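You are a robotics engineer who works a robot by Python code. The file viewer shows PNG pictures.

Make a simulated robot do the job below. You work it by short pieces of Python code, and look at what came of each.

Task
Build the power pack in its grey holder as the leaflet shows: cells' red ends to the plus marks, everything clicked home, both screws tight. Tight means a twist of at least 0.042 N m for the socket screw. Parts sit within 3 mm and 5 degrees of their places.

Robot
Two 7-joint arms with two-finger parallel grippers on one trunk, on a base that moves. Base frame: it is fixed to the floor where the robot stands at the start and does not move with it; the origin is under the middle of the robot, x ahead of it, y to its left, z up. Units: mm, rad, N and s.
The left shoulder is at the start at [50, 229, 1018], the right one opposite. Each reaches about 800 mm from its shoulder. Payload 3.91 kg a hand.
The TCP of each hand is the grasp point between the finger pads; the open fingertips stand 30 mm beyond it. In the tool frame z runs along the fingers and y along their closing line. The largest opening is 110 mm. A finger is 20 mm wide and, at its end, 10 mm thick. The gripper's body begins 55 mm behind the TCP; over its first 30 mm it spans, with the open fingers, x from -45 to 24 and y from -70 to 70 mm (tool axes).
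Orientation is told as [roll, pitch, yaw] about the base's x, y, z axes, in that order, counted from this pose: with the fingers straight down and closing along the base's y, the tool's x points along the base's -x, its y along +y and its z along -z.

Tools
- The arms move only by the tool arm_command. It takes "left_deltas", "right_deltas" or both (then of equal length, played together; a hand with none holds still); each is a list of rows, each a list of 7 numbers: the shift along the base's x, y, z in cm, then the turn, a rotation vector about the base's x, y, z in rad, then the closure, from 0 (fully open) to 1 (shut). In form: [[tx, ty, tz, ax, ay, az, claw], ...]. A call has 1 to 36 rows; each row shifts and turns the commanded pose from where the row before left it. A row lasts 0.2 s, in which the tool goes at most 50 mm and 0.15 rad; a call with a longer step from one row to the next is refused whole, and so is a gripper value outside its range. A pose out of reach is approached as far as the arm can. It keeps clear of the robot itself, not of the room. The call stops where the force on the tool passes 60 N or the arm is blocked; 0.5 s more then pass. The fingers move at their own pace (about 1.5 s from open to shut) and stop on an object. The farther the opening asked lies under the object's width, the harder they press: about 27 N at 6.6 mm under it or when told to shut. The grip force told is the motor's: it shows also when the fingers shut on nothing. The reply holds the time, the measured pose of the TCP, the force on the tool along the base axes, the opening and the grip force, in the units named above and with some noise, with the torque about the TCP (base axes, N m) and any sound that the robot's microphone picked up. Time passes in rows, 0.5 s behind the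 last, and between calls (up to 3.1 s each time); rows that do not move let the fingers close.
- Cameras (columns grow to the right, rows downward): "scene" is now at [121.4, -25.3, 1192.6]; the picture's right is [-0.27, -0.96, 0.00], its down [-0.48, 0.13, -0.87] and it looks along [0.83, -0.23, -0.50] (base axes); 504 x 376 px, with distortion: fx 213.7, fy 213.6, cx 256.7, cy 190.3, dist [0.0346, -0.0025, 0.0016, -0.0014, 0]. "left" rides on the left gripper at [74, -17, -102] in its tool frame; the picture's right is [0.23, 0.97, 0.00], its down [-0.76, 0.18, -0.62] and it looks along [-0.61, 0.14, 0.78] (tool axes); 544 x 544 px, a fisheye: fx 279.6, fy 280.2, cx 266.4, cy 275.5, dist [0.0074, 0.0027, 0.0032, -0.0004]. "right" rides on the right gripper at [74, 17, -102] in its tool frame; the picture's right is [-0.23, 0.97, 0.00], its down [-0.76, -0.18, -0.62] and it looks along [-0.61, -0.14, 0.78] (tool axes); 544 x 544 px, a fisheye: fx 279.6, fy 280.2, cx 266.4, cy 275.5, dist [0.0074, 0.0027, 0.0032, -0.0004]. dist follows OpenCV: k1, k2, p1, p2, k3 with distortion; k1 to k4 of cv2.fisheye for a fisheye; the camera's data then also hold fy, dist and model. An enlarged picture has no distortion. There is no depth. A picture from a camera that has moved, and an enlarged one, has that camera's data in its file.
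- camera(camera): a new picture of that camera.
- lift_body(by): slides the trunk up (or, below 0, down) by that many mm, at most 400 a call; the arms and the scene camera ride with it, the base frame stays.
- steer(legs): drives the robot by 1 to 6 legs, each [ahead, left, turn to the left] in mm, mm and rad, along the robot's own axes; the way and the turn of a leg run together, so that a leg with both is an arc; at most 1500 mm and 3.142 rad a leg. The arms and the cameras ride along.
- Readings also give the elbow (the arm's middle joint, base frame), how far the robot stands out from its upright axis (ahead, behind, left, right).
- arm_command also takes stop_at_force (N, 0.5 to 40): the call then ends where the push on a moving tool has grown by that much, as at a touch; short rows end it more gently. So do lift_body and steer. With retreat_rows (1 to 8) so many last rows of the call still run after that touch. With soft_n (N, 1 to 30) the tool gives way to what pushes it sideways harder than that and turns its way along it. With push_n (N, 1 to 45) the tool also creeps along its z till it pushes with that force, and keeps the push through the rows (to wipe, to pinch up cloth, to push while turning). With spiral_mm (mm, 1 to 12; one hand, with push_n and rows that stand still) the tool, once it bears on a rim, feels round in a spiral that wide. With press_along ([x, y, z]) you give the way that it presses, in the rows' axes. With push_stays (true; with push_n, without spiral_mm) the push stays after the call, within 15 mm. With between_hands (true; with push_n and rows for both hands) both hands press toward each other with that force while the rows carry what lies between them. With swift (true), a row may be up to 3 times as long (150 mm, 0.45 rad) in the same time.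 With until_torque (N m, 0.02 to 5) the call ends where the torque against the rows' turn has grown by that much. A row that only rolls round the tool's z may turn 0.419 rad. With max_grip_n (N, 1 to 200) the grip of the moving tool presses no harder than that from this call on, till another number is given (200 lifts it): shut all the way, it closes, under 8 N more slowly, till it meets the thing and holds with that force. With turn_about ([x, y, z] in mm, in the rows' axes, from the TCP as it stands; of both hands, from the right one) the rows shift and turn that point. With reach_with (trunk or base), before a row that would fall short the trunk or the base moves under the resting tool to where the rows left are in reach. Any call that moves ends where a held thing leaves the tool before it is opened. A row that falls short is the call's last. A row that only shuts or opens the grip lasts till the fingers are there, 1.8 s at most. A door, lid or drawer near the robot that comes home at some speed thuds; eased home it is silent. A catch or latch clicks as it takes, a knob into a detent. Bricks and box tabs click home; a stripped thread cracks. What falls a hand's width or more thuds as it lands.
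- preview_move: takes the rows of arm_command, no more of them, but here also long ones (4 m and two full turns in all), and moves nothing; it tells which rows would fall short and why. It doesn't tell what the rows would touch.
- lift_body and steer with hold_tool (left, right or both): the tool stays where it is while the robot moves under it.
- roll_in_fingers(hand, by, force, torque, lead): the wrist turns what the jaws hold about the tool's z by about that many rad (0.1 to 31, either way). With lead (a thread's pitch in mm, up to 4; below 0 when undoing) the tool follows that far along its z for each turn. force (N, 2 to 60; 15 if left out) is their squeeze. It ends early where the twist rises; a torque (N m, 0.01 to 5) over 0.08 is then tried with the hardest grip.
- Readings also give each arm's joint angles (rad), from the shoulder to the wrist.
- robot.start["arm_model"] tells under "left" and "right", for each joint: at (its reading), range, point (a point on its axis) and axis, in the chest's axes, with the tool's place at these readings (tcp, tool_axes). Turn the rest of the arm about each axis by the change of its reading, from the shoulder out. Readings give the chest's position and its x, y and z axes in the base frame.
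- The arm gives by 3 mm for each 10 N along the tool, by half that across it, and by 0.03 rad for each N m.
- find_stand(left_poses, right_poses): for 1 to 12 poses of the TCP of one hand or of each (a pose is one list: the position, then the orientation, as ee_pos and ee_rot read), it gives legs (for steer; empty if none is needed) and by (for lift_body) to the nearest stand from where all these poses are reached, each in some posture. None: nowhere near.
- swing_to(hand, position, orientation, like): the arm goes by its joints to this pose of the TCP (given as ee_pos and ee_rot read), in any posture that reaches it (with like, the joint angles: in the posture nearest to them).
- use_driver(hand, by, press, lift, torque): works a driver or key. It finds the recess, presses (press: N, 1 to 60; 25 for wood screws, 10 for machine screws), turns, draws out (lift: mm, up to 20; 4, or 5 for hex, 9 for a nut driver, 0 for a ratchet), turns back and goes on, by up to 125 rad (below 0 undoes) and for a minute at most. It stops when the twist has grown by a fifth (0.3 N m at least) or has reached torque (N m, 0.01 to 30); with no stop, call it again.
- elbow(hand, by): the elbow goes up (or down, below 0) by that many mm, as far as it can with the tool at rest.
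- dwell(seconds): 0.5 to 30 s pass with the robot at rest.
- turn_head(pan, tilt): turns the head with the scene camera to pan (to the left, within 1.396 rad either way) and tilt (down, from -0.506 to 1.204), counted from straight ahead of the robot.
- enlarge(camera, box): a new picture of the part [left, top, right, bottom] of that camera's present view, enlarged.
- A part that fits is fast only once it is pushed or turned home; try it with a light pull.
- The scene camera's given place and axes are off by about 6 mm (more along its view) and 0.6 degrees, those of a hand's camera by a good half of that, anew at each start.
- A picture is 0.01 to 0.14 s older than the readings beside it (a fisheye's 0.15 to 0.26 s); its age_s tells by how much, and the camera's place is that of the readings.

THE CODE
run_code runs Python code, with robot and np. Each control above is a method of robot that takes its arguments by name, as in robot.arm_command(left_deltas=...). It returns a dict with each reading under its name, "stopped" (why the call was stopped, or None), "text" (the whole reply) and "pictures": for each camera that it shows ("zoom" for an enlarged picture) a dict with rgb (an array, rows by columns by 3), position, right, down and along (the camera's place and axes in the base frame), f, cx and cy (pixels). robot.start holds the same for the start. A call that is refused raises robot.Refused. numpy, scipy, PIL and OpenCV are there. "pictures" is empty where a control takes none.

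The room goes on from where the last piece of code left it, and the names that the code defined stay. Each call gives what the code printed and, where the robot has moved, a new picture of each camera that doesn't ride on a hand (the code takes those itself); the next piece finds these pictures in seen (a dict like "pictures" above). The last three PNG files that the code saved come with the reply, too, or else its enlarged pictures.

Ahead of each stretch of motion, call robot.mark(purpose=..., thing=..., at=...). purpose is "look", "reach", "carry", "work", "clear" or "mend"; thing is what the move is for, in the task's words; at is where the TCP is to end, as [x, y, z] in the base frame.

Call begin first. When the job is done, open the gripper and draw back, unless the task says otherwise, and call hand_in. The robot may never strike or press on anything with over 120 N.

Request:
begin()

```text
The code runs in /workdir/runs/start0.
time_s: 0.0
left_ee_pos: [471.4, 93.6, 1098.9]
left_ee_rot: [0.0, -0.001, -0.001]
left_ft_force: [0.1, -0.8, 0.4]
left_wrist_torque: [0.02, 0.0, 0.04]
left_grip_width: 110.1
left_grasp_force: 0.0
left_joint angles: [2.037, 0.339, -1.391, 1.244, -1.229, 2.011, -2.119]
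left_elbow: [314.8, 313.6, 1157.4]
right_ee_pos: [346.6, -231.8, 1094.1]
right_ee_rot: [-0.001, 0.0, 0.0]
right_ft_force: [0.3, 0.9, 0.1]
right_wrist_torque: [0.02, 0.0, -0.02]
right_grip_width: 110.2
right_grasp_force: 0.0
right_joint angles: [2.241, 0.915, -1.491, 1.854, -0.96, 2.011, -2.044]
right_elbow: [210.4, -464.7, 1146.2]
trunk travel left (down, up): [-238.0, 265.0]
robot x, y, heading: [0.5, 3.9, 0.003]
stands out: [518.0, 295.0, 381.0, 526.0]
chest position: [0.8, 0.0, 1017.9]
chest axes: [[1.0, 0.0, 0.0], [0.0, 1.0, 0.0], [0.0, 0.0, 1.0]]
head pan, tilt: [-0.269, 0.524]
at 0 s; pictures: scene
```

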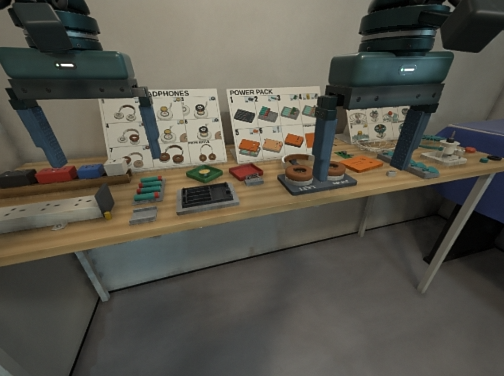

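```python
from PIL import Image
import cv2, json
def save(p,name,s=1):
    im=Image.fromarray(p['rgb'])
    if s!=1: im=im.resize((int(im.width*s),int(im.height*s)),Image.LANCZOS)
    im.save(name)
r=robot.enlarge(camera='scene',box=[222,80,322,165]); z1=r['pictures']['zoom']; save(z1,'a.png'); print(r['text']); print({k:v for k,v in z1.items() if k!='rgb'}, z1['rgb'].shape)
r=robot.enlarge(camera='scene',box=[120,140,280,240]); z2=r['pictures']['zoom']; save(z2,'b.png')
r=robot.enlarge(camera='scene',box=[270,120,430,220]); z3=r['pictures']['zoom']; save(z3,'c.png')
print(robot.start.keys()); print(robot.start['arm_model'])
```

```text
4.47 times; it has an f, cx and cy of its own
{'position': array([ 121.4,  -25.3, 1192.6]), 'right': array([-0.2653, -0.9642,  0.    ]), 'down': array([-0.4823,  0.1327, -0.8659]), 'along': array([ 0.8349, -0.2297, -0.5002]), 'f': 954.3, 'cx': 183.7, 'cy': 489.3, 'age_s': 0.11} (376, 504, 3)
dict_keys(['stopped', 'text', 'time_s', 'left_ee_pos', 'left_ee_rot', 'left_ft_force', 'left_wrist_torque', 'left_grip_width', 'left_grasp_force', 'left_joint angles', 'left_elbow', 'right_ee_pos', 'right_ee_rot', 'right_ft_force', 'right_wrist_torque', 'right_grip_width', 'right_grasp_force', 'right_joint angles', 'right_elbow', 'trunk travel left (down, up)', 'robot x, y, heading', 'stands out', 'chest position', 'chest axes', 'head pan, tilt', 'pictures', 'arm_model'])
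{'left': {'at': [2.0368, 0.33842, -1.3919, 1.24477, -1.22924, 2.00992, -2.11796], 'range': [[-1.15192, 2.96706], [-0.40143, 2.56563], [-2.56563, 2.56563], [0.03491, 2.51327], [-2.86234, 2.86234], [-2.00713, 2.00713], [-3.00197, 3.00197]], 'point': [[50.0, 164.6, 0.0], [50.0, 229.0, 0.0], [128.4, 259.9, 39.4], [315.5, 313.4, 137.5], [375.3, 251.4, 184.4], [471.3, 93.7, 271.2], [471.3, 93.7, 216.2]], 'axis': [[0.0, -1.0, 0.0], [-0.4493, 0.0, 0.8934], [-0.8427, -0.332, -0.4238], [0.4949, -0.1679, -0.8526], [-0.4707, 0.773, -0.4254], [0.854, 0.5203, 0.0004], [-0.0004, 0.0, 1.0]], 'slides': [False, False, False, False, False, False, False], 'tcp': [471.4, 93.7, 81.2], 'tool_axes': [[-1.0, 0.0001, -0.0004], [0.0001, 1.0, 0.0], [0.0004, 0.0, -1.0]]}, 'right': {'at': [2.24135, 0.91403, -1.49034, 1.85424, -0.95976, 2.00992, -2.04326], 'range': [[-1.15192, 2.96706], [-0.40143, 2.56563], [-2.56563, 2.56563], [0.03491, 2.51327], [-2.86234, 2.86234], [-2.00713, 2.00713], [-3.00197, 3.00197]], 'point': [[50.0, -164.6, 0.0], [50.0, -229.0, 0.0], [94.5, -302.6, 35.3], [209.7, -462.3, 128.7], [261.6, -396.8, 179.9], [345.6, -232.4, 266.7], [345.6, -232.4, 211.7]], 'axis': [[0.0, -1.0, 0.0], [0.6215, 0.0, -0.7834], [0.4784, -0.7919, 0.3795], [-0.6693, -0.049, 0.7414], [0.412, 0.8058, 0.4253], [-0.8904, 0.4552, 0.0001], [0.0, 0.0001, -1.0]], 'slides': [False, False, False, False, False, False, False], 'tcp': [345.6, -232.4, 76.7], 'tool_axes': [[-1.0, 0.0002, 0.0], [0.0002, 1.0, 0.0001], [0.0, 0.0001, -1.0]]}}
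at 0 s; pictures: a.png, b.png, c.png
```

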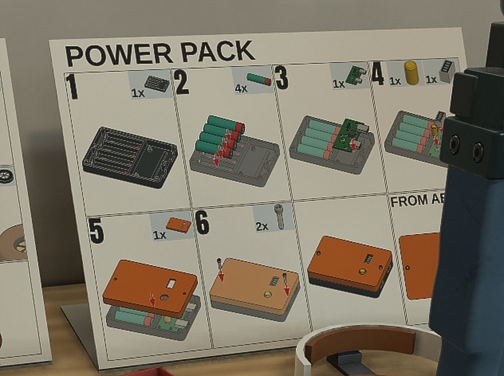

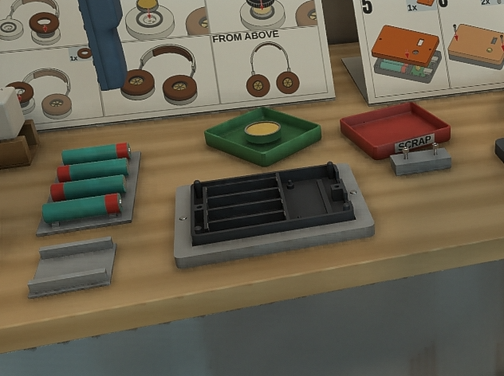

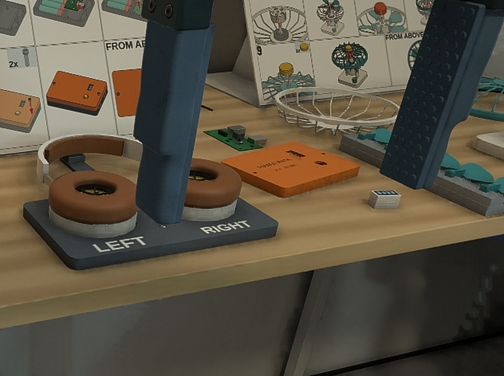

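```python
pl=robot.camera(camera='left')['pictures']['left']; pr=robot.camera(camera='right')['pictures']['right']; ps=robot.camera(camera='scene')['pictures']['scene']
save(pl,'a.png',1.7); save(pr,'b.png',1.7); save(ps,'c.png',2.5)
for p in (pl,pr,ps): print({k:v for k,v in p.items() if k!='rgb'})
```

```text
{'position': array([ 397.9,   76.2, 1199.3]), 'right': array([-2.267e-01,  9.740e-01, -1.000e-04]), 'down': array([0.7607, 0.1771, 0.6244]), 'along': array([ 0.6082,  0.1414, -0.7811]), 'f': 279.6, 'cx': 266.4, 'cy': 275.5, 'fy': 280.2, 'dist': array([ 0.0074,  0.0027,  0.0032, -0.0004]), 'model': 'fisheye', 'age_s': 0.205}
{'position': array([ 270.5, -215.3, 1196.8]), 'right': array([ 2.289e-01,  9.734e-01, -2.000e-04]), 'down': array([ 0.7612, -0.1789,  0.6232]), 'along': array([ 0.6067, -0.1428, -0.782 ]), 'f': 279.6, 'cx': 266.4, 'cy': 275.5, 'fy': 280.2, 'dist': array([ 0.0074,  0.0027,  0.0032, -0.0004]), 'model': 'fisheye', 'age_s': 0.228}
{'position': array([ 121.4,  -25.3, 1192.6]), 'right': array([-0.2653, -0.9642,  0.    ]), 'down': array([-0.4823,  0.1327, -0.8659]), 'along': array([ 0.8349, -0.2297, -0.5002]), 'f': 213.7, 'cx': 256.7, 'cy': 190.3, 'fy': 213.6, 'dist': array([ 0.0346, -0.0025,  0.0016, -0.0014,  0.    ]), 'model': 'radial', 'age_s': 0.11}
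at 0 s; pictures: a.png, b.png, c.png
```

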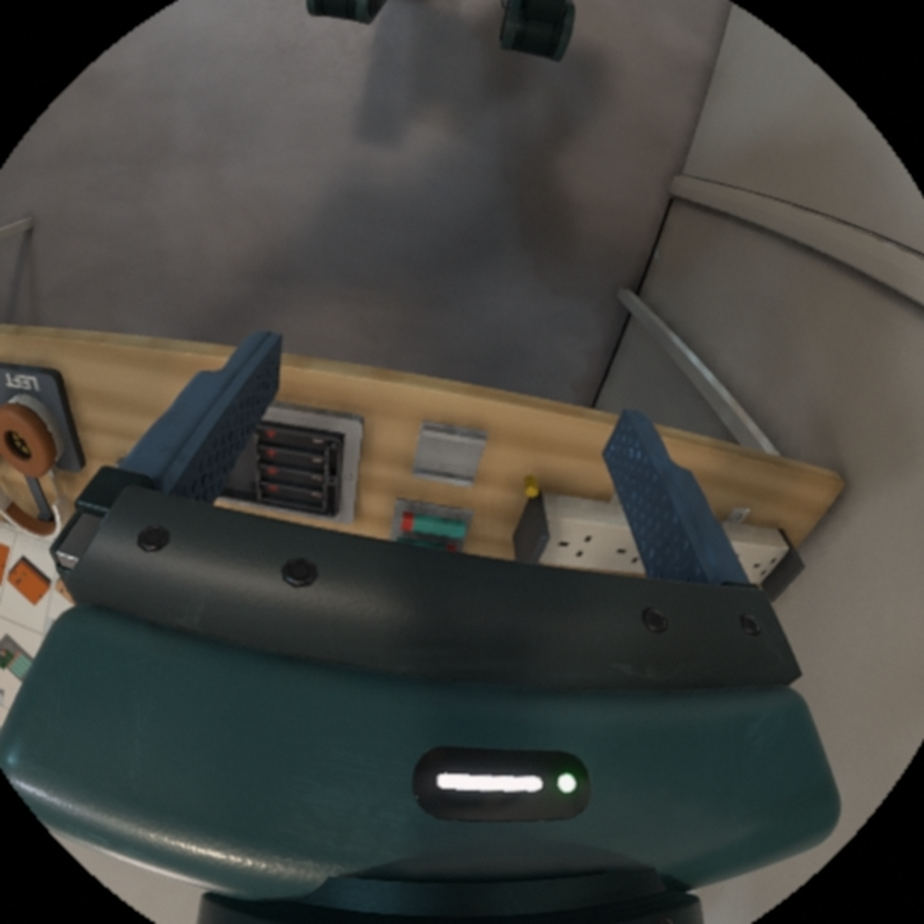

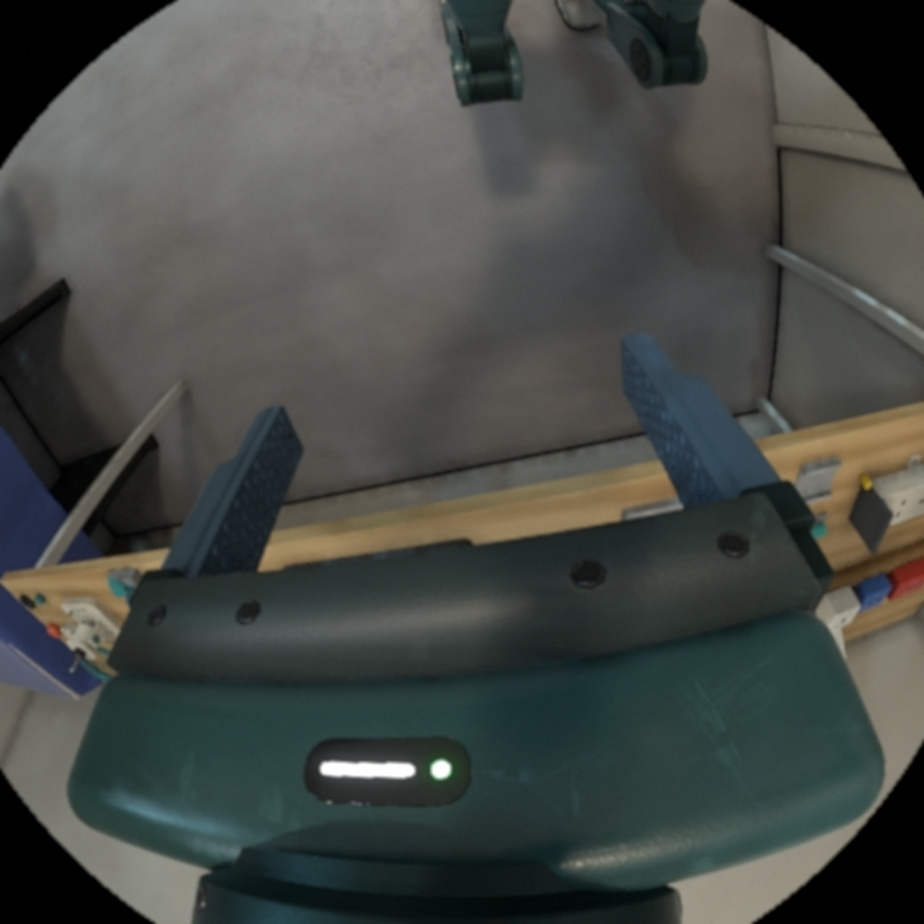

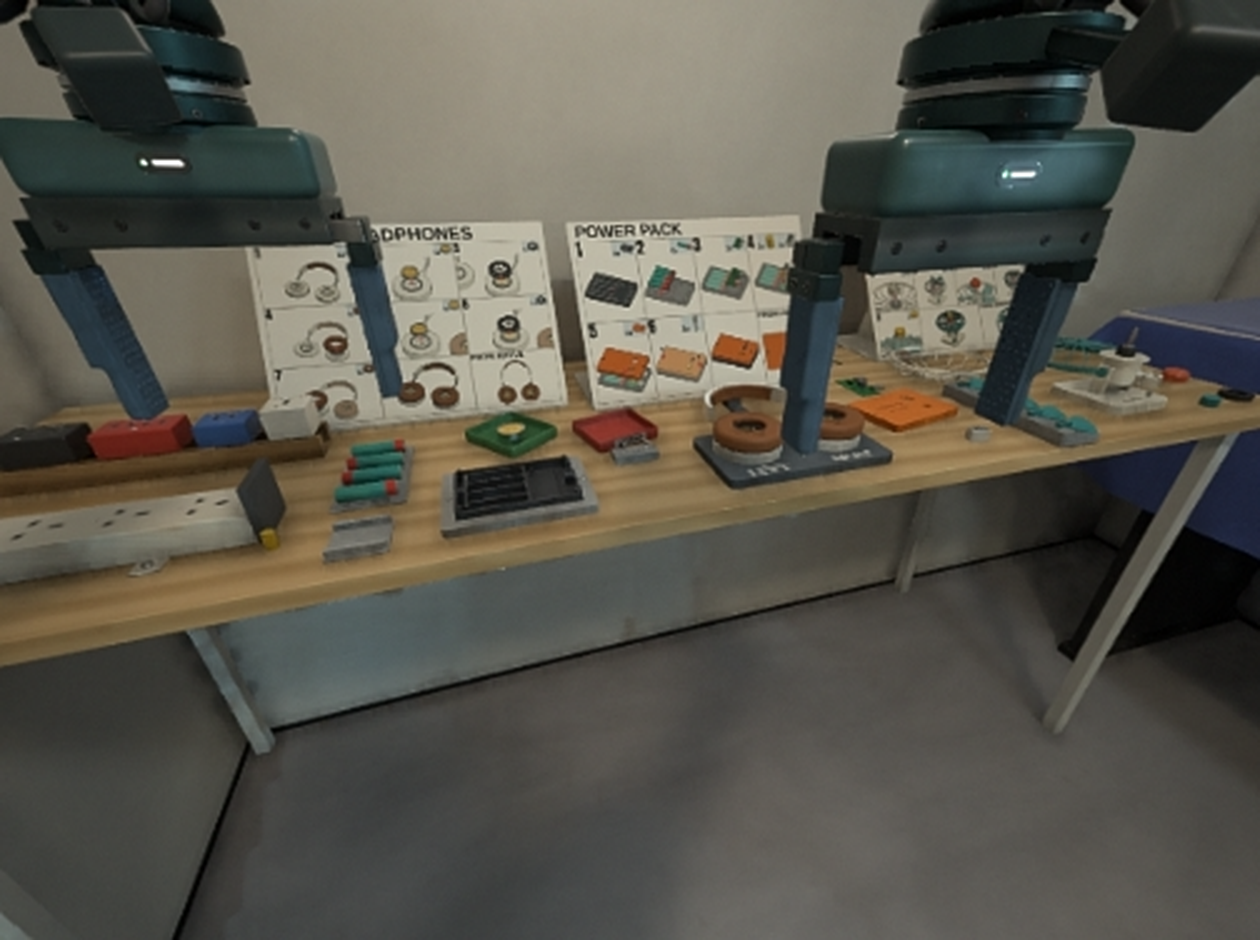

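```python
from scipy.spatial.transform import Rotation as Rot
def ray(p,u,v):
    m=p.get('model'); fx=p['f']; fy=p.get('fy',fx)
    K=np.array([[fx,0,p['cx']],[0,fy,p['cy']],[0,0,1.]])
    pt=np.array([[[u,v]]],float)
    if m=='fisheye' : x,y=cv2.fisheye.undistortPoints(pt,K,np.array(p['dist'],float))[0,0]
    elif m=='radial': x,y=cv2.undistortPoints(pt,K,np.array(p['dist'],float))[0,0]
    else: x,y=(u-p['cx'])/fx,(v-p['cy'])/fy
    d=x*np.array(p['right'])+y*np.array(p['down'])+np.array(p['along'])
    return np.array(p['position'],float),d/np.linalg.norm(d)
def onz(p,u,v,z):
    o,d=ray(p,u,v); return o+d*(z-o[2])/d[2]
def proj(p,X):
    X=np.atleast_2d(np.array(X,float))-p['position']
    c=np.stack([X@p['right'],X@p['down'],X@p['along']],1)
    m=p.get('model'); fx=p['f']; fy=p.get('fy',fx)
    K=np.array([[fx,0,p['cx']],[0,fy,p['cy']],[0,0,1.]])
    if m=='fisheye': return cv2.fisheye.projectPoints(c[:,None],np.zeros(3),np.zeros(3),K,np.array(p['dist'],float))[0][:,0]
    if m=='radial': return cv2.projectPoints(c,np.zeros(3),np.zeros(3),K,np.array(p['dist'],float))[0][:,0]
    return np.stack([c[:,0]/c[:,2]*fx+p['cx'],c[:,1]/c[:,2]*fy+p['cy']],1)
def tri(*obs):
    A=np.zeros((3,3));b=np.zeros(3);rs=[ray(*o) for o in obs]
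    for o,d in rs:
        M=np.eye(3)-np.outer(d,d);A+=M;b+=M@o
    X=np.linalg.solve(A,b)
    return X.round(1),[round(float(np.linalg.norm(np.cross(X-o,d))),2) for o,d in rs]
def zoom(cam,box,name=None,s=2):
    p=robot.enlarge(camera=cam,box=[int(b) for b in box])['pictures']['zoom']
    if name: save(p,name,s)
    return p
np.set_printoptions(suppress=True,precision=3,linewidth=160)
zoom('scene',[226,88,286,130],'a.png',2.2);zoom('scene',[270,86,326,128],'b.png',2.2);zoom('scene',[230,120,316,168],'c.png',2.2);
```

```text
at 0 s; pictures: a.png, b.png, c.png
```

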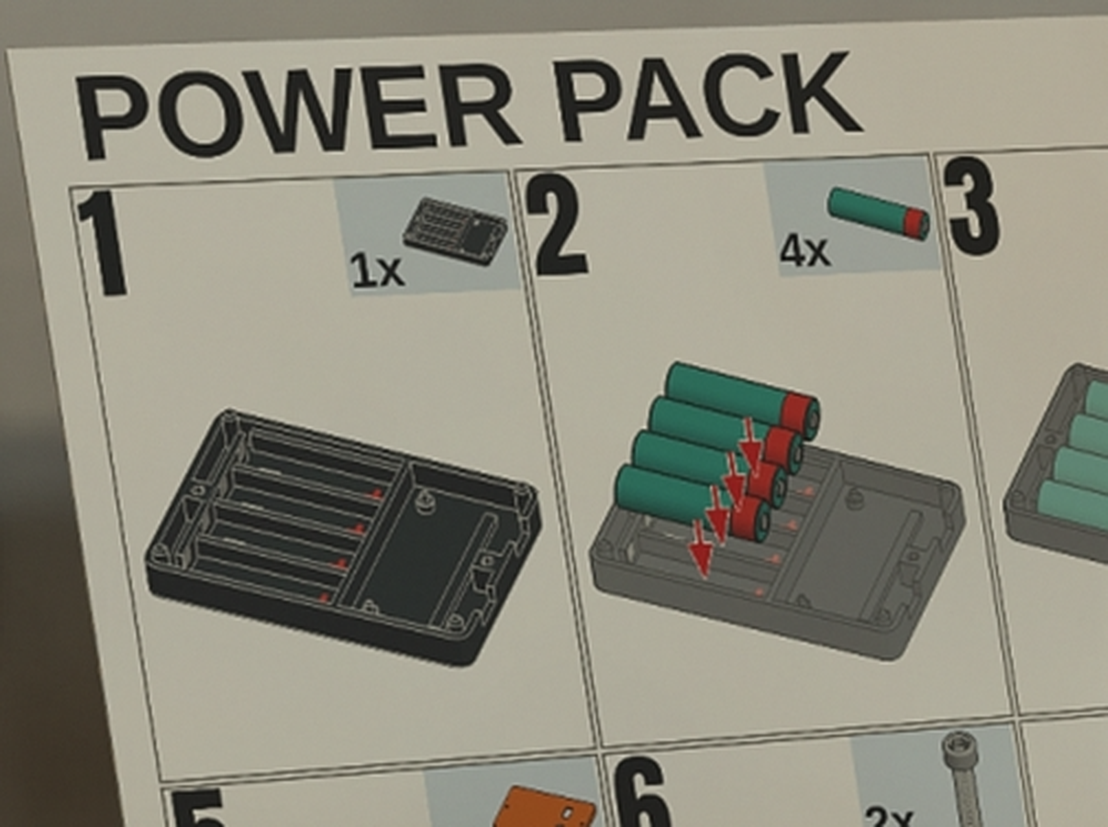

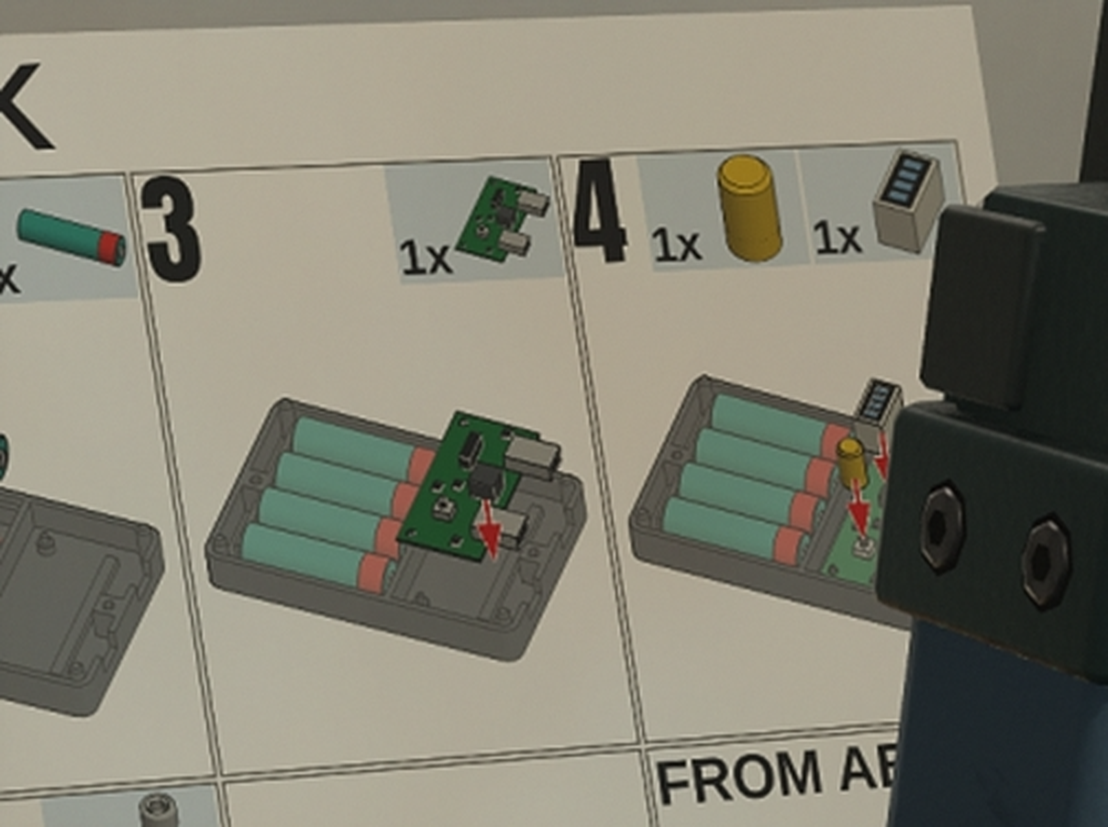

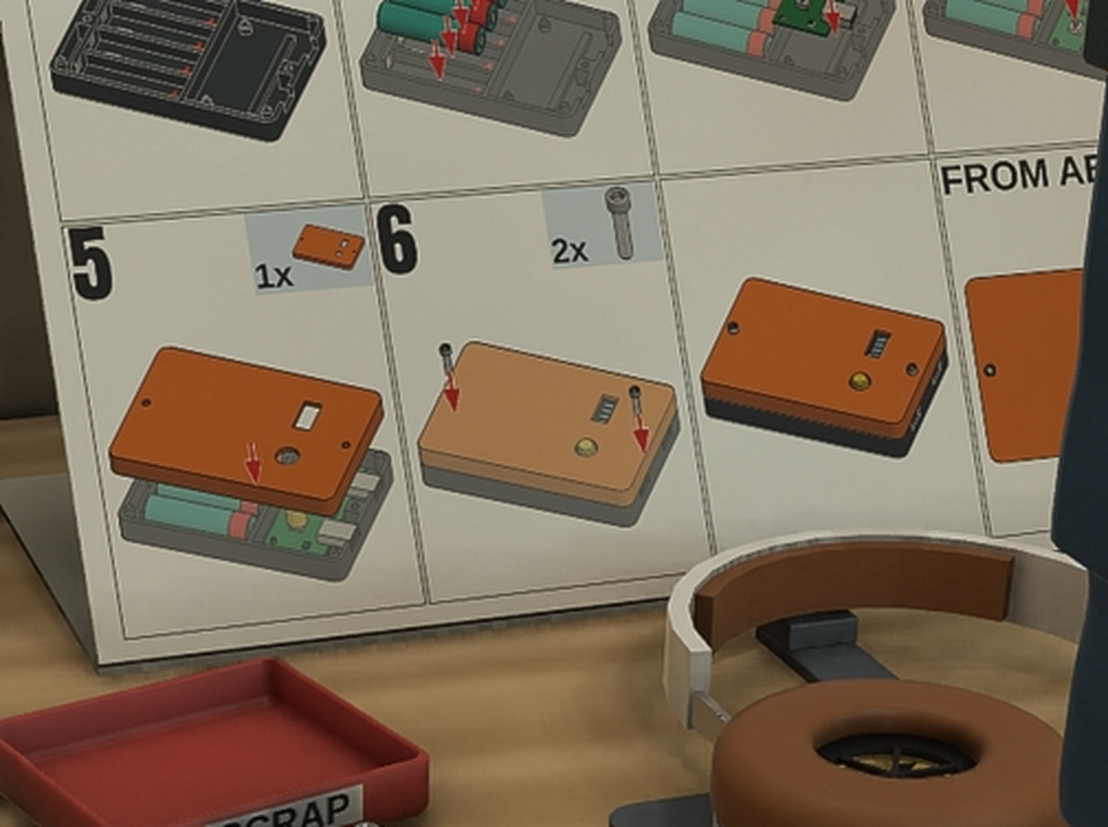

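```python
L1=zoom('left',[125,225,225,325],'a.png',1.8);L2=zoom('left',[220,230,340,340],'b.png',1.8);S1=zoom('scene',[170,165,250,225],'c.png',2);
```

```text
at 0 s; pictures: a.png, b.png, c.png
```

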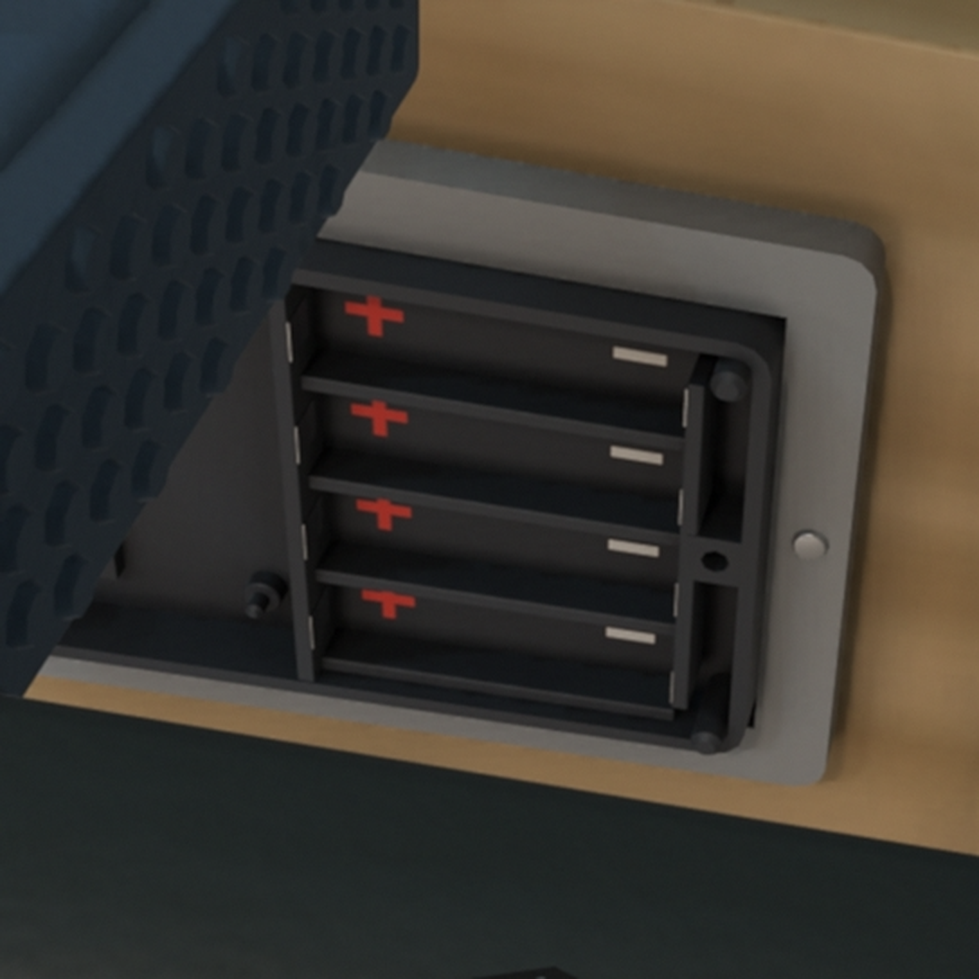

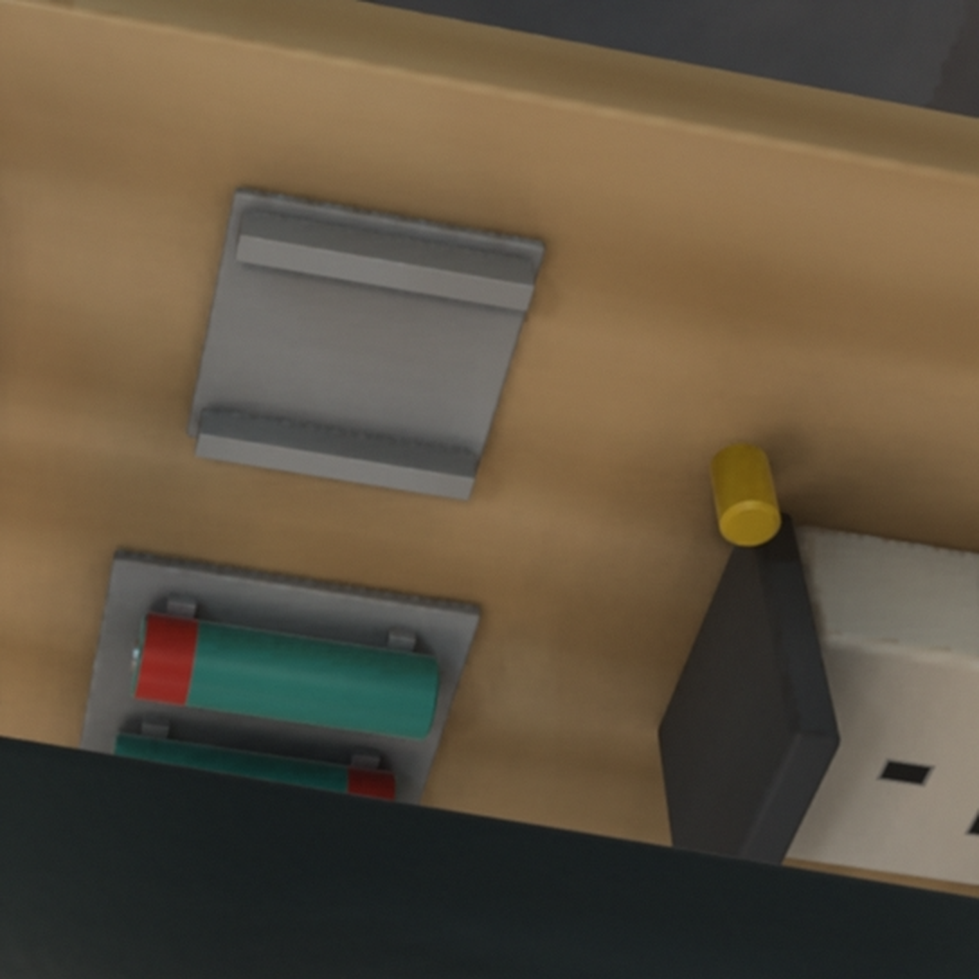

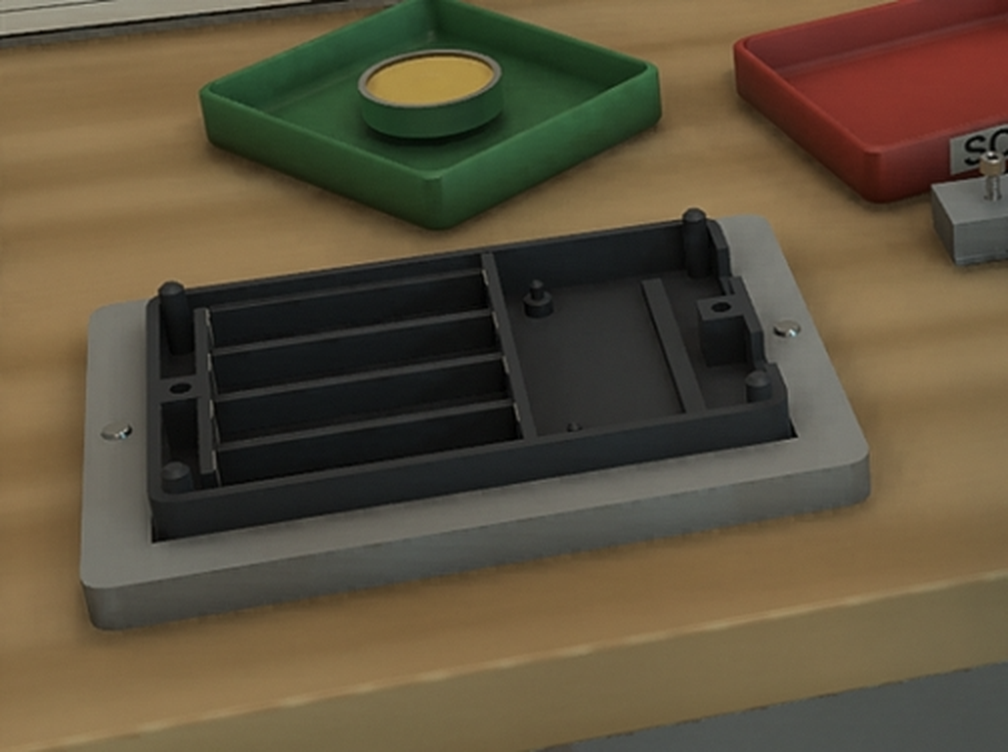

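```python
S2=zoom('scene',[95,170,175,230],'a.png',2);S3=zoom('scene',[215,150,285,200],'b.png',2);S4=zoom('scene',[325,130,405,190],'c.png',2);
```

```text
at 0 s; pictures: a.png, b.png, c.png
```

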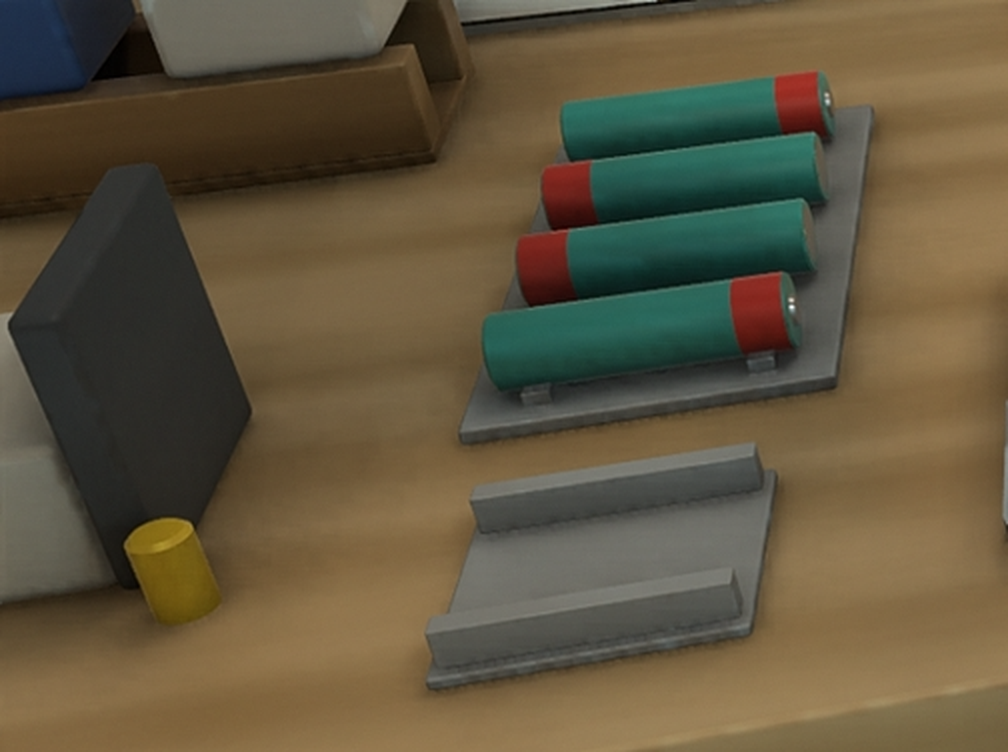

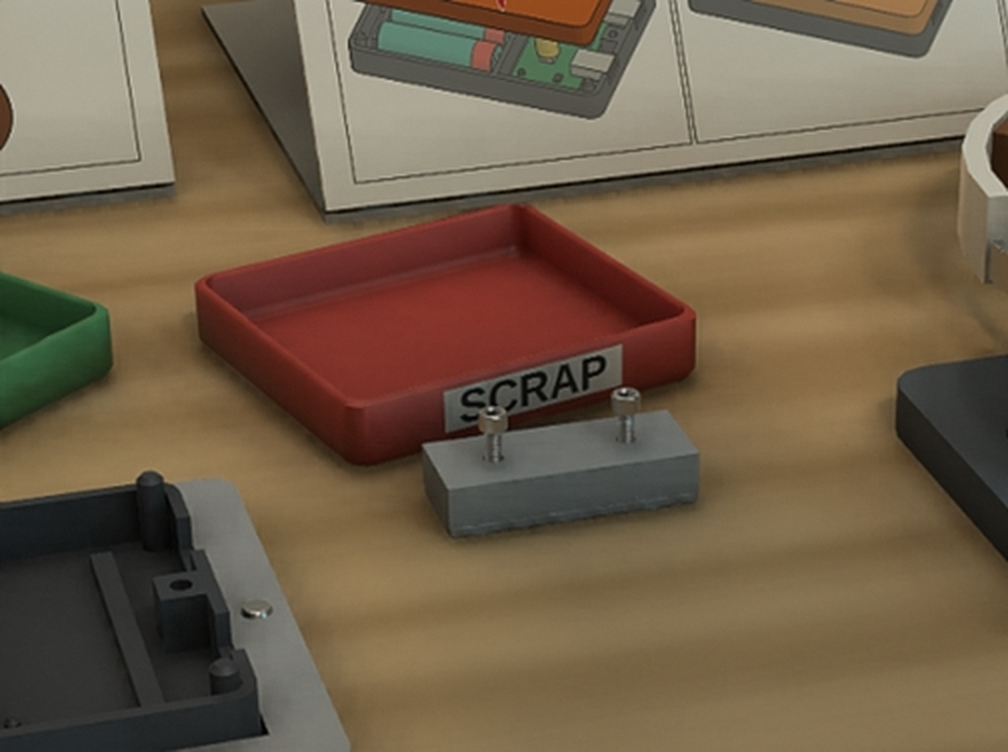

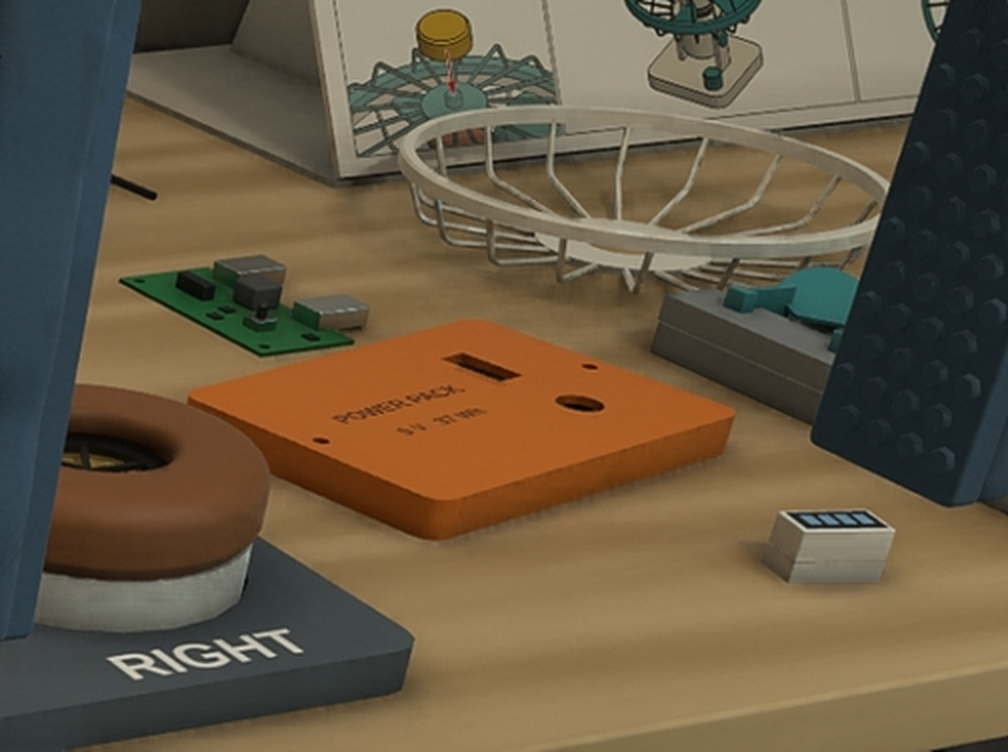

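```python
def P(p,u,v,s): return (p,(u+.5)/s-.5,(v+.5)/s-.5)
print('rivet',tri(P(L1,810,544,1.8),P(S1,116,431,2)))
print('hole',tri(P(L1,714,560,1.8),P(S1,180,387,2)))
print('yellow',tri(P(L2,749,521,1.8),P(S2,160,535,2)))
print('pin',tri(P(L1,254,611,1.8),P(S1,536,283,2)))
print('post',tri(P(L1,706,742,1.8),P(S1,171,287,2)))
print('rack corner',tri(P(L2,117,556,1.8),P(S2,836,378,2)),tri(P(L2,480,613,1.8),P(S2,460,432,2)))
print('rest corner',tri(P(L2,237,191,1.8),P(S2,752,629,2)),tri(P(L2,544,245,1.8),P(S2,428,683,2)))
zoom('scene',[300,125,360,170],'a.png',2);zoom('scene',[380,110,504,200],'b.png',2);zoom('scene',[0,140,140,260],'c.png',2);
```

```text
rivet (array([695.6,  49.3, 856.7]), [4.29, 4.29])
hole (array([694.3,  33.4, 867. ]), [4.13, 4.13])
yellow (array([675. , 225.2, 855.8]), [4.73, 4.73])
pin (array([730.2, -50.8, 862.8]), [3.42, 3.42])
post (array([736.6,  35.6, 871.3]), [4.13, 4.13])
rack corner (array([723. ,  98.5, 845.3]), [4.28, 4.28]) (array([724.5, 180.8, 842.9]), [4.66, 4.66])
rest corner (array([626.7, 106.4, 843.3]), [4.16, 4.16]) (array([626.6, 167.8, 841.8]), [4.51, 4.51])
at 0 s; pictures: a.png, b.png, c.png
```

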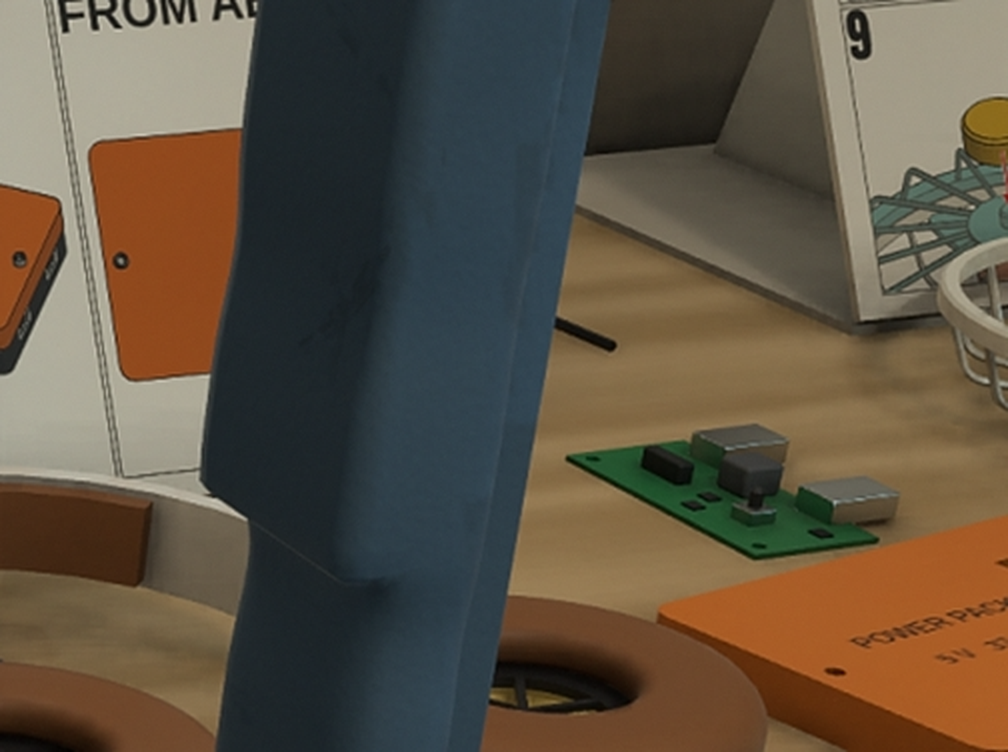

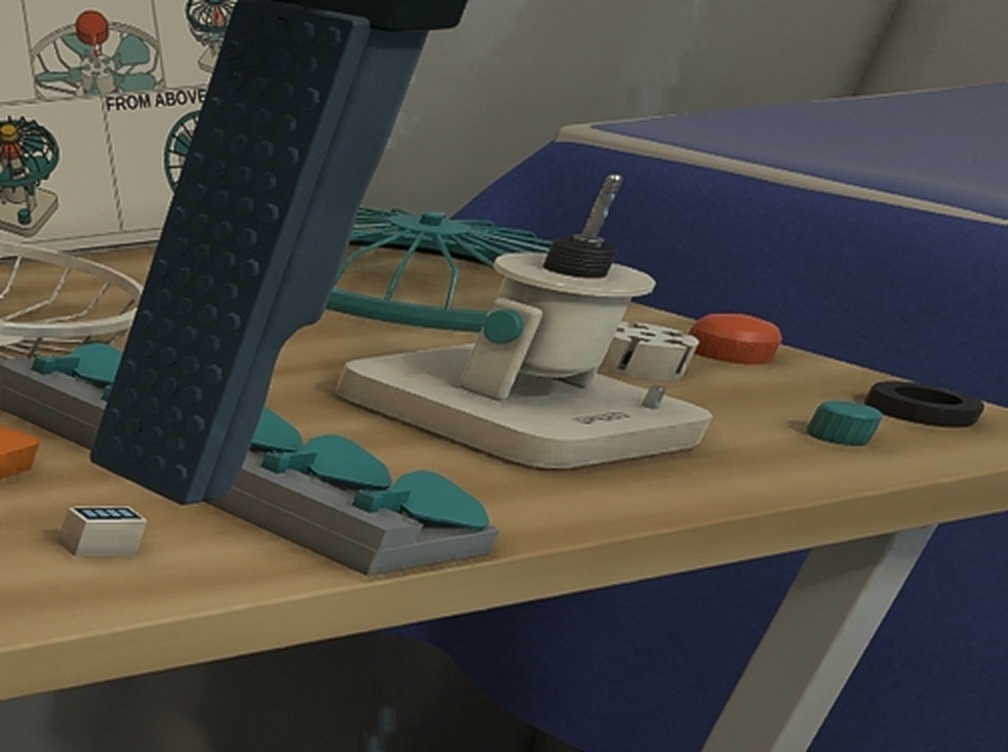

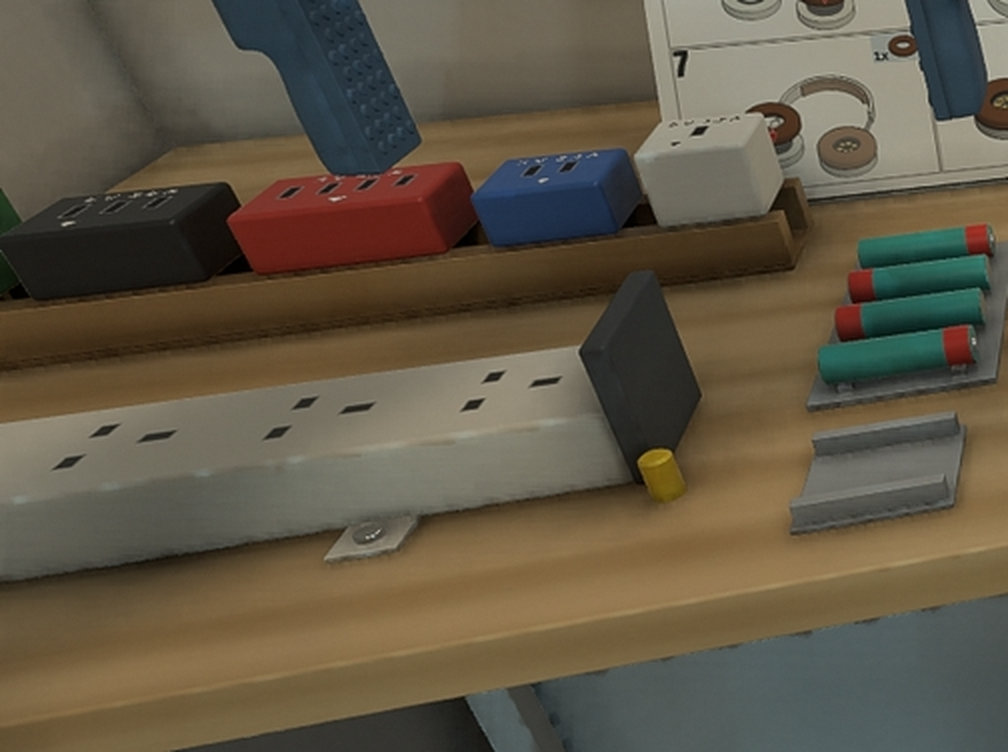

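```python
Z=841
def O(p,u,v,s,z): return onz(*P(p,u,v,s),z).round(1)
print('board',[O(S4,u,v,2,Z+2) for u,v in [(120,280),(263,355),(354,343)]])
print('lid',[O(S4,u,v,2,Z+14) for u,v in [(185,398),(437,503),(742,412),(475,317)]])
print('gauge',[O(S4,u,v,2,Z) for u,v in [(765,563),(788,583),(878,581)]])
print('dark tip',O(S4,155,195,2,Z+2),O(S4,112,179,2,Z+2))
print('screws',[O(S3,u,v,2,Z+14) for u,v in [(494,459),(625,440)]])
print('leaflet foot',O(S3,325,218,2,Z),O(S3,950,155,2,Z))
print('cells',[O(S2,u,v,2,Z+15) for u,v in [(792,305),(808,233),(820,168),(828,100)]])
print('edge',[O(ps,u,v,2.5,Z) for u,v in [(0,642),(500,553),(1000,462),(1250,412)]])
print('legs',[O(ps,u,v,2.5,0) for u,v in [(262,750),(1055,730)]], 'wall',O(ps,600,660,2.5,0))
print('wheels',O(pr,490,100,1.7,60),O(pr,680,85,1.7,60))
AM=robot.start['arm_model']
R0=np.array([[-1,0,0],[0,1,0],[0,0,-1.]])
def Rtool(rpy): return Rot.from_euler('xyz',rpy).as_matrix()@R0
def fk(h,q,all=False):
    m=AM[h];R=np.eye(3);t=np.zeros(3);pts=[]
    for i in range(7):
        a=np.array(m['axis'][i]);a=a/np.linalg.norm(a);p=np.array(m['point'][i])
        pts.append(R@p+t)
        Ri=Rot.from_rotvec(a*(q[i]-m['at'][i])).as_matrix()
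        t=R@(p-Ri@p)+t;R=R@Ri
    T=R@np.array(m['tcp'])+t; RR=R@np.array(m['tool_axes']).T
    return (T,RR,pts) if all else (T,RR)
print(fk('left',robot.start['left_joint angles']))
r=robot.find_stand(left_poses=[[675,225,880,0,0,0],[830,140,885,0,0,0],[800,140,885,0,0,3.14],[665,-10,900,0,0,0],[695,-70,900,0,0,0],[695,33,920,0,0,0]],right_poses=[[830,-570,875,0,0,0],[720,-560,875,0,0,1.57],[610,-570,875,0,0,0],[695,-70,900,0,0,0],[695,-30,900,0,0,1.57]])
print(r['text'])
```

```text
board [array([ 953.5, -629.5,  843. ]), array([ 873.4, -635. ,  843. ]), array([ 874.8, -673. ,  843. ])]
lid [array([ 821.5, -566.5,  855. ]), array([ 729.7, -591.4,  855. ]), array([ 763.6, -732.7,  855. ]), array([ 859.1, -707.4,  855. ])]
gauge [array([ 692.4, -680.9,  841. ]), array([ 679.5, -677.2,  841. ]), array([ 673.6, -703.8,  841. ])]
dark tip [1037.7 -699.5  843. ] [1060.6 -694.3  843. ]
screws [array([ 754.9, -173.5,  855. ]), array([ 756.2, -206.1,  855. ])]
leaflet foot [ 941.4 -168.2  841. ] [ 938.9 -360.4  841. ]
cells [array([738.8, 111.5, 856. ]), array([775.4, 111.6, 856. ]), array([811.8, 112.3, 856. ]), array([853.8, 114.4, 856. ])]
edge [array([586.1, 400.8, 841. ]), array([593.1,   0.2, 841. ]), array([ 617.9, -668.2,  841. ]), array([  652.3, -1180.6,   841. ])]
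legs [array([1119. ,  620.1,    0. ]), array([  667.2, -1212.1,     0. ])] wall [1156.9 -187.5    0. ]
wheels [ 180.1 -112.5   60. ] [186.7 333.9  60. ]
(array([471.373,  94.075,  81.611]), array([[-1.   ,  0.   ,  0.   ],
       [ 0.   ,  1.   , -0.001],
       [-0.   , -0.001, -1.   ]]))
legs: [[375.0, -75.0, 0.0]]
by: 0.0
at 0 s; pictures: scene
```

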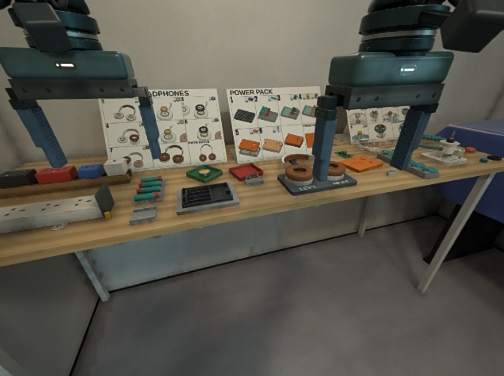

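```python
from scipy.optimize import least_squares
def ik(h,T,R,q0):
    rg=np.array(AM[h]['range']);mid=rg.mean(1);half=(rg[:,1]-rg[:,0])/2
    def f(q):
        t,r=fk(h,q)
        return np.r_[(t-T),300*Rot.from_matrix(r@R.T).as_rotvec(),0.5*((q-mid)/half)**3]
    s=least_squares(f,np.clip(q0,rg[:,0]+.01,rg[:,1]-.01),bounds=(rg[:,0],rg[:,1]),max_nfev=60)
    return s.x,np.linalg.norm(s.fun[:6])
for bx,by,dz in [(340,-170,0),(340,-170,80)]:
    c=np.array([bx,by,1018+dz]);print('stand',c)
    for h,T,yaw in [('left',[740,145,890],0),('left',[780,145,890],3.14),('left',[780,145,890],1.57),('left',[780,145,890],-1.57),('left',[850,145,890],0),('left',[665,-10,900],0),('left',[665,-10,900],3.14),('left',[675,225,875],0),('left',[680,-70,900],0),('right',[875,-620,880],0),('right',[875,-620,880],1.57),('right',[875,-620,880],-1.57),('right',[695,-70,900],0),('right',[695,-30,900],1.57),('right',[695,-30,900],-1.57)]:
        q,e=ik(h,np.array(T)-c,Rtool([0,0,yaw]),np.r_[AM[h]['at'][:6],0])
        print(h,T,yaw,q.round(2),round(e,1))
```

```text
stand [ 340 -170 1018]
left [740, 145, 890] 0 [ 1.61  1.21 -1.41  1.99 -1.48  1.74 -2.35] 0.0
left [780, 145, 890] 3.14 [ 1.87  1.1  -1.75  1.83 -1.42  1.62  0.72] 0.0
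left [780, 145, 890] 1.57 [ 1.87  1.1  -1.75  1.83 -1.42  1.62 -0.85] 0.0
left [780, 145, 890] -1.57 [ 1.89  1.1  -1.77  1.83 -1.41  1.62  2.29] 0.0
left [850, 145, 890] 0 [ 1.83  0.92 -1.75  1.51 -1.42  1.6  -2.56] 0.0
left [665, -10, 900] 0 [ 1.74  0.87 -1.48  2.28 -1.34  1.67 -1.72] 0.0
left [665, -10, 900] 3.14 [ 1.99  0.86 -1.75  2.27 -1.27  1.51  1.38] 0.0
left [675, 225, 875] 0 [ 1.22  1.55 -1.05  2.12 -1.49  1.72 -2.57] 0.0
left [680, -70, 900] 0 [ 1.8   0.64 -1.55  2.15 -1.34  1.6  -1.63] 0.0
right [875, -620, 880] 0 [ 1.76  0.98 -1.71  1.14 -1.48  1.63 -2.99] 0.0
right [875, -620, 880] 1.57 [ 1.79  0.98 -1.76  1.14 -1.46  1.61  1.72] 0.0
right [875, -620, 880] -1.57 [ 1.78  0.98 -1.75  1.14 -1.46  1.61 -1.42] 0.0
right [695, -70, 900] 0 [ 1.94 -0.04 -1.7   1.6  -1.2   1.42 -1.56] 0.0
right [695, -30, 900] 1.57 [ 2.21 -0.24 -1.98  1.44 -0.82  1.19  2.97] 0.0
right [695, -30, 900] -1.57 [ 1.92 -0.17 -1.69  1.44 -1.2   1.44 -0.01] 0.0
stand [ 340 -170 1098]
left [740, 145, 890] 0 [ 1.51  1.22 -1.56  2.01 -1.61  1.54 -2.35] 0.0
left [780, 145, 890] 3.14 [ 1.6   1.12 -1.67  1.85 -1.58  1.5   0.73] 0.0
left [780, 145, 890] 1.57 [ 1.6   1.12 -1.67  1.85 -1.58  1.5  -0.84] 0.0
left [780, 145, 890] -1.57 [ 1.6   1.12 -1.67  1.85 -1.58  1.5   2.3 ] 0.0
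left [850, 145, 890] 0 [ 1.62  0.93 -1.7   1.53 -1.54  1.48 -2.55] 0.0
left [665, -10, 900] 0 [ 1.65  0.87 -1.69  2.31 -1.57  1.49 -1.71] 0.0
left [665, -10, 900] 3.14 [ 1.72  0.86 -1.77  2.31 -1.55  1.44  1.43] 0.0
left [675, 225, 875] 0 [ 0.78  1.56 -0.89  2.13 -1.64  1.48 -2.57] 0.0
left [680, -70, 900] 0 [ 1.65  0.64 -1.68  2.18 -1.55  1.48 -1.6 ] 0.0
right [875, -620, 880] 0 [ 1.55  0.99 -1.64  1.15 -1.54  1.49 -2.98] 0.0
right [875, -620, 880] 1.57 [ 1.56  0.99 -1.66  1.15 -1.54  1.48  1.73] 0.0
right [875, -620, 880] -1.57 [ 1.56  0.99 -1.66  1.15 -1.54  1.49 -1.41] 0.0
right [695, -70, 900] 0 [ 1.73 -0.04 -1.75  1.62 -1.42  1.38 -1.5 ] 0.0
right [695, -30, 900] 1.57 [ 2.11 -0.32 -2.12  1.47 -0.87  1.01  3.  ] 0.0
right [695, -30, 900] -1.57 [ 1.7  -0.17 -1.72  1.47 -1.42  1.41  0.05] 0.0
at 0 s; pictures: none, as the robot has not moved
```

```python
robot.mark(purpose='reach',thing='power pack parts on the bench',at=[821,-56,1099])
r=robot.steer(legs=[[350,-150,0]]); print(r['text'])
st=r
ps2=robot.camera(camera='scene')['pictures']['scene']; save(ps2,'a.png',2.2)
pl2=robot.camera(camera='left')['pictures']['left']; pr2=robot.camera(camera='right')['pictures']['right']
save(pl2,'b.png',1.7); save(pr2,'c.png',1.7)
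```

```text
time_s: 2.7
left_ee_pos: [825.9, -56.7, 1097.6]
left_ee_rot: [0.001, -0.002, -0.002]
left_ft_force: [-0.6, 0.0, -0.1]
left_wrist_torque: [-0.01, 0.03, 0.01]
left_grip_width: 110.1
left_grasp_force: 0.0
left_joint angles: [2.037, 0.339, -1.391, 1.244, -1.229, 2.011, -2.119]
left_elbow: [671.0, 166.4, 1156.4]
right_ee_pos: [700.9, -381.6, 1094.4]
right_ee_rot: [0.0, -0.001, -0.004]
right_ft_force: [0.0, -0.1, 0.2]
right_wrist_torque: [0.0, -0.02, 0.01]
right_grip_width: 110.2
right_grasp_force: 0.1
right_joint angles: [2.241, 0.915, -1.491, 1.854, -0.96, 2.011, -2.044]
right_elbow: [563.6, -610.7, 1143.3]
trunk travel left (down, up): [-238.0, 265.0]
robot x, y, heading: [354.5, -149.2, -0.005]
stands out: [518.0, 295.0, 381.0, 526.0]
chest position: [355.7, -149.3, 1017.7]
chest axes: [[1.0, -0.0028, -0.0001], [0.0028, 1.0, 0.0001], [0.0001, -0.0001, 1.0]]
head pan, tilt: [-0.269, 0.524]
at 3 s; pictures: scene, a.png, b.png, c.png
```

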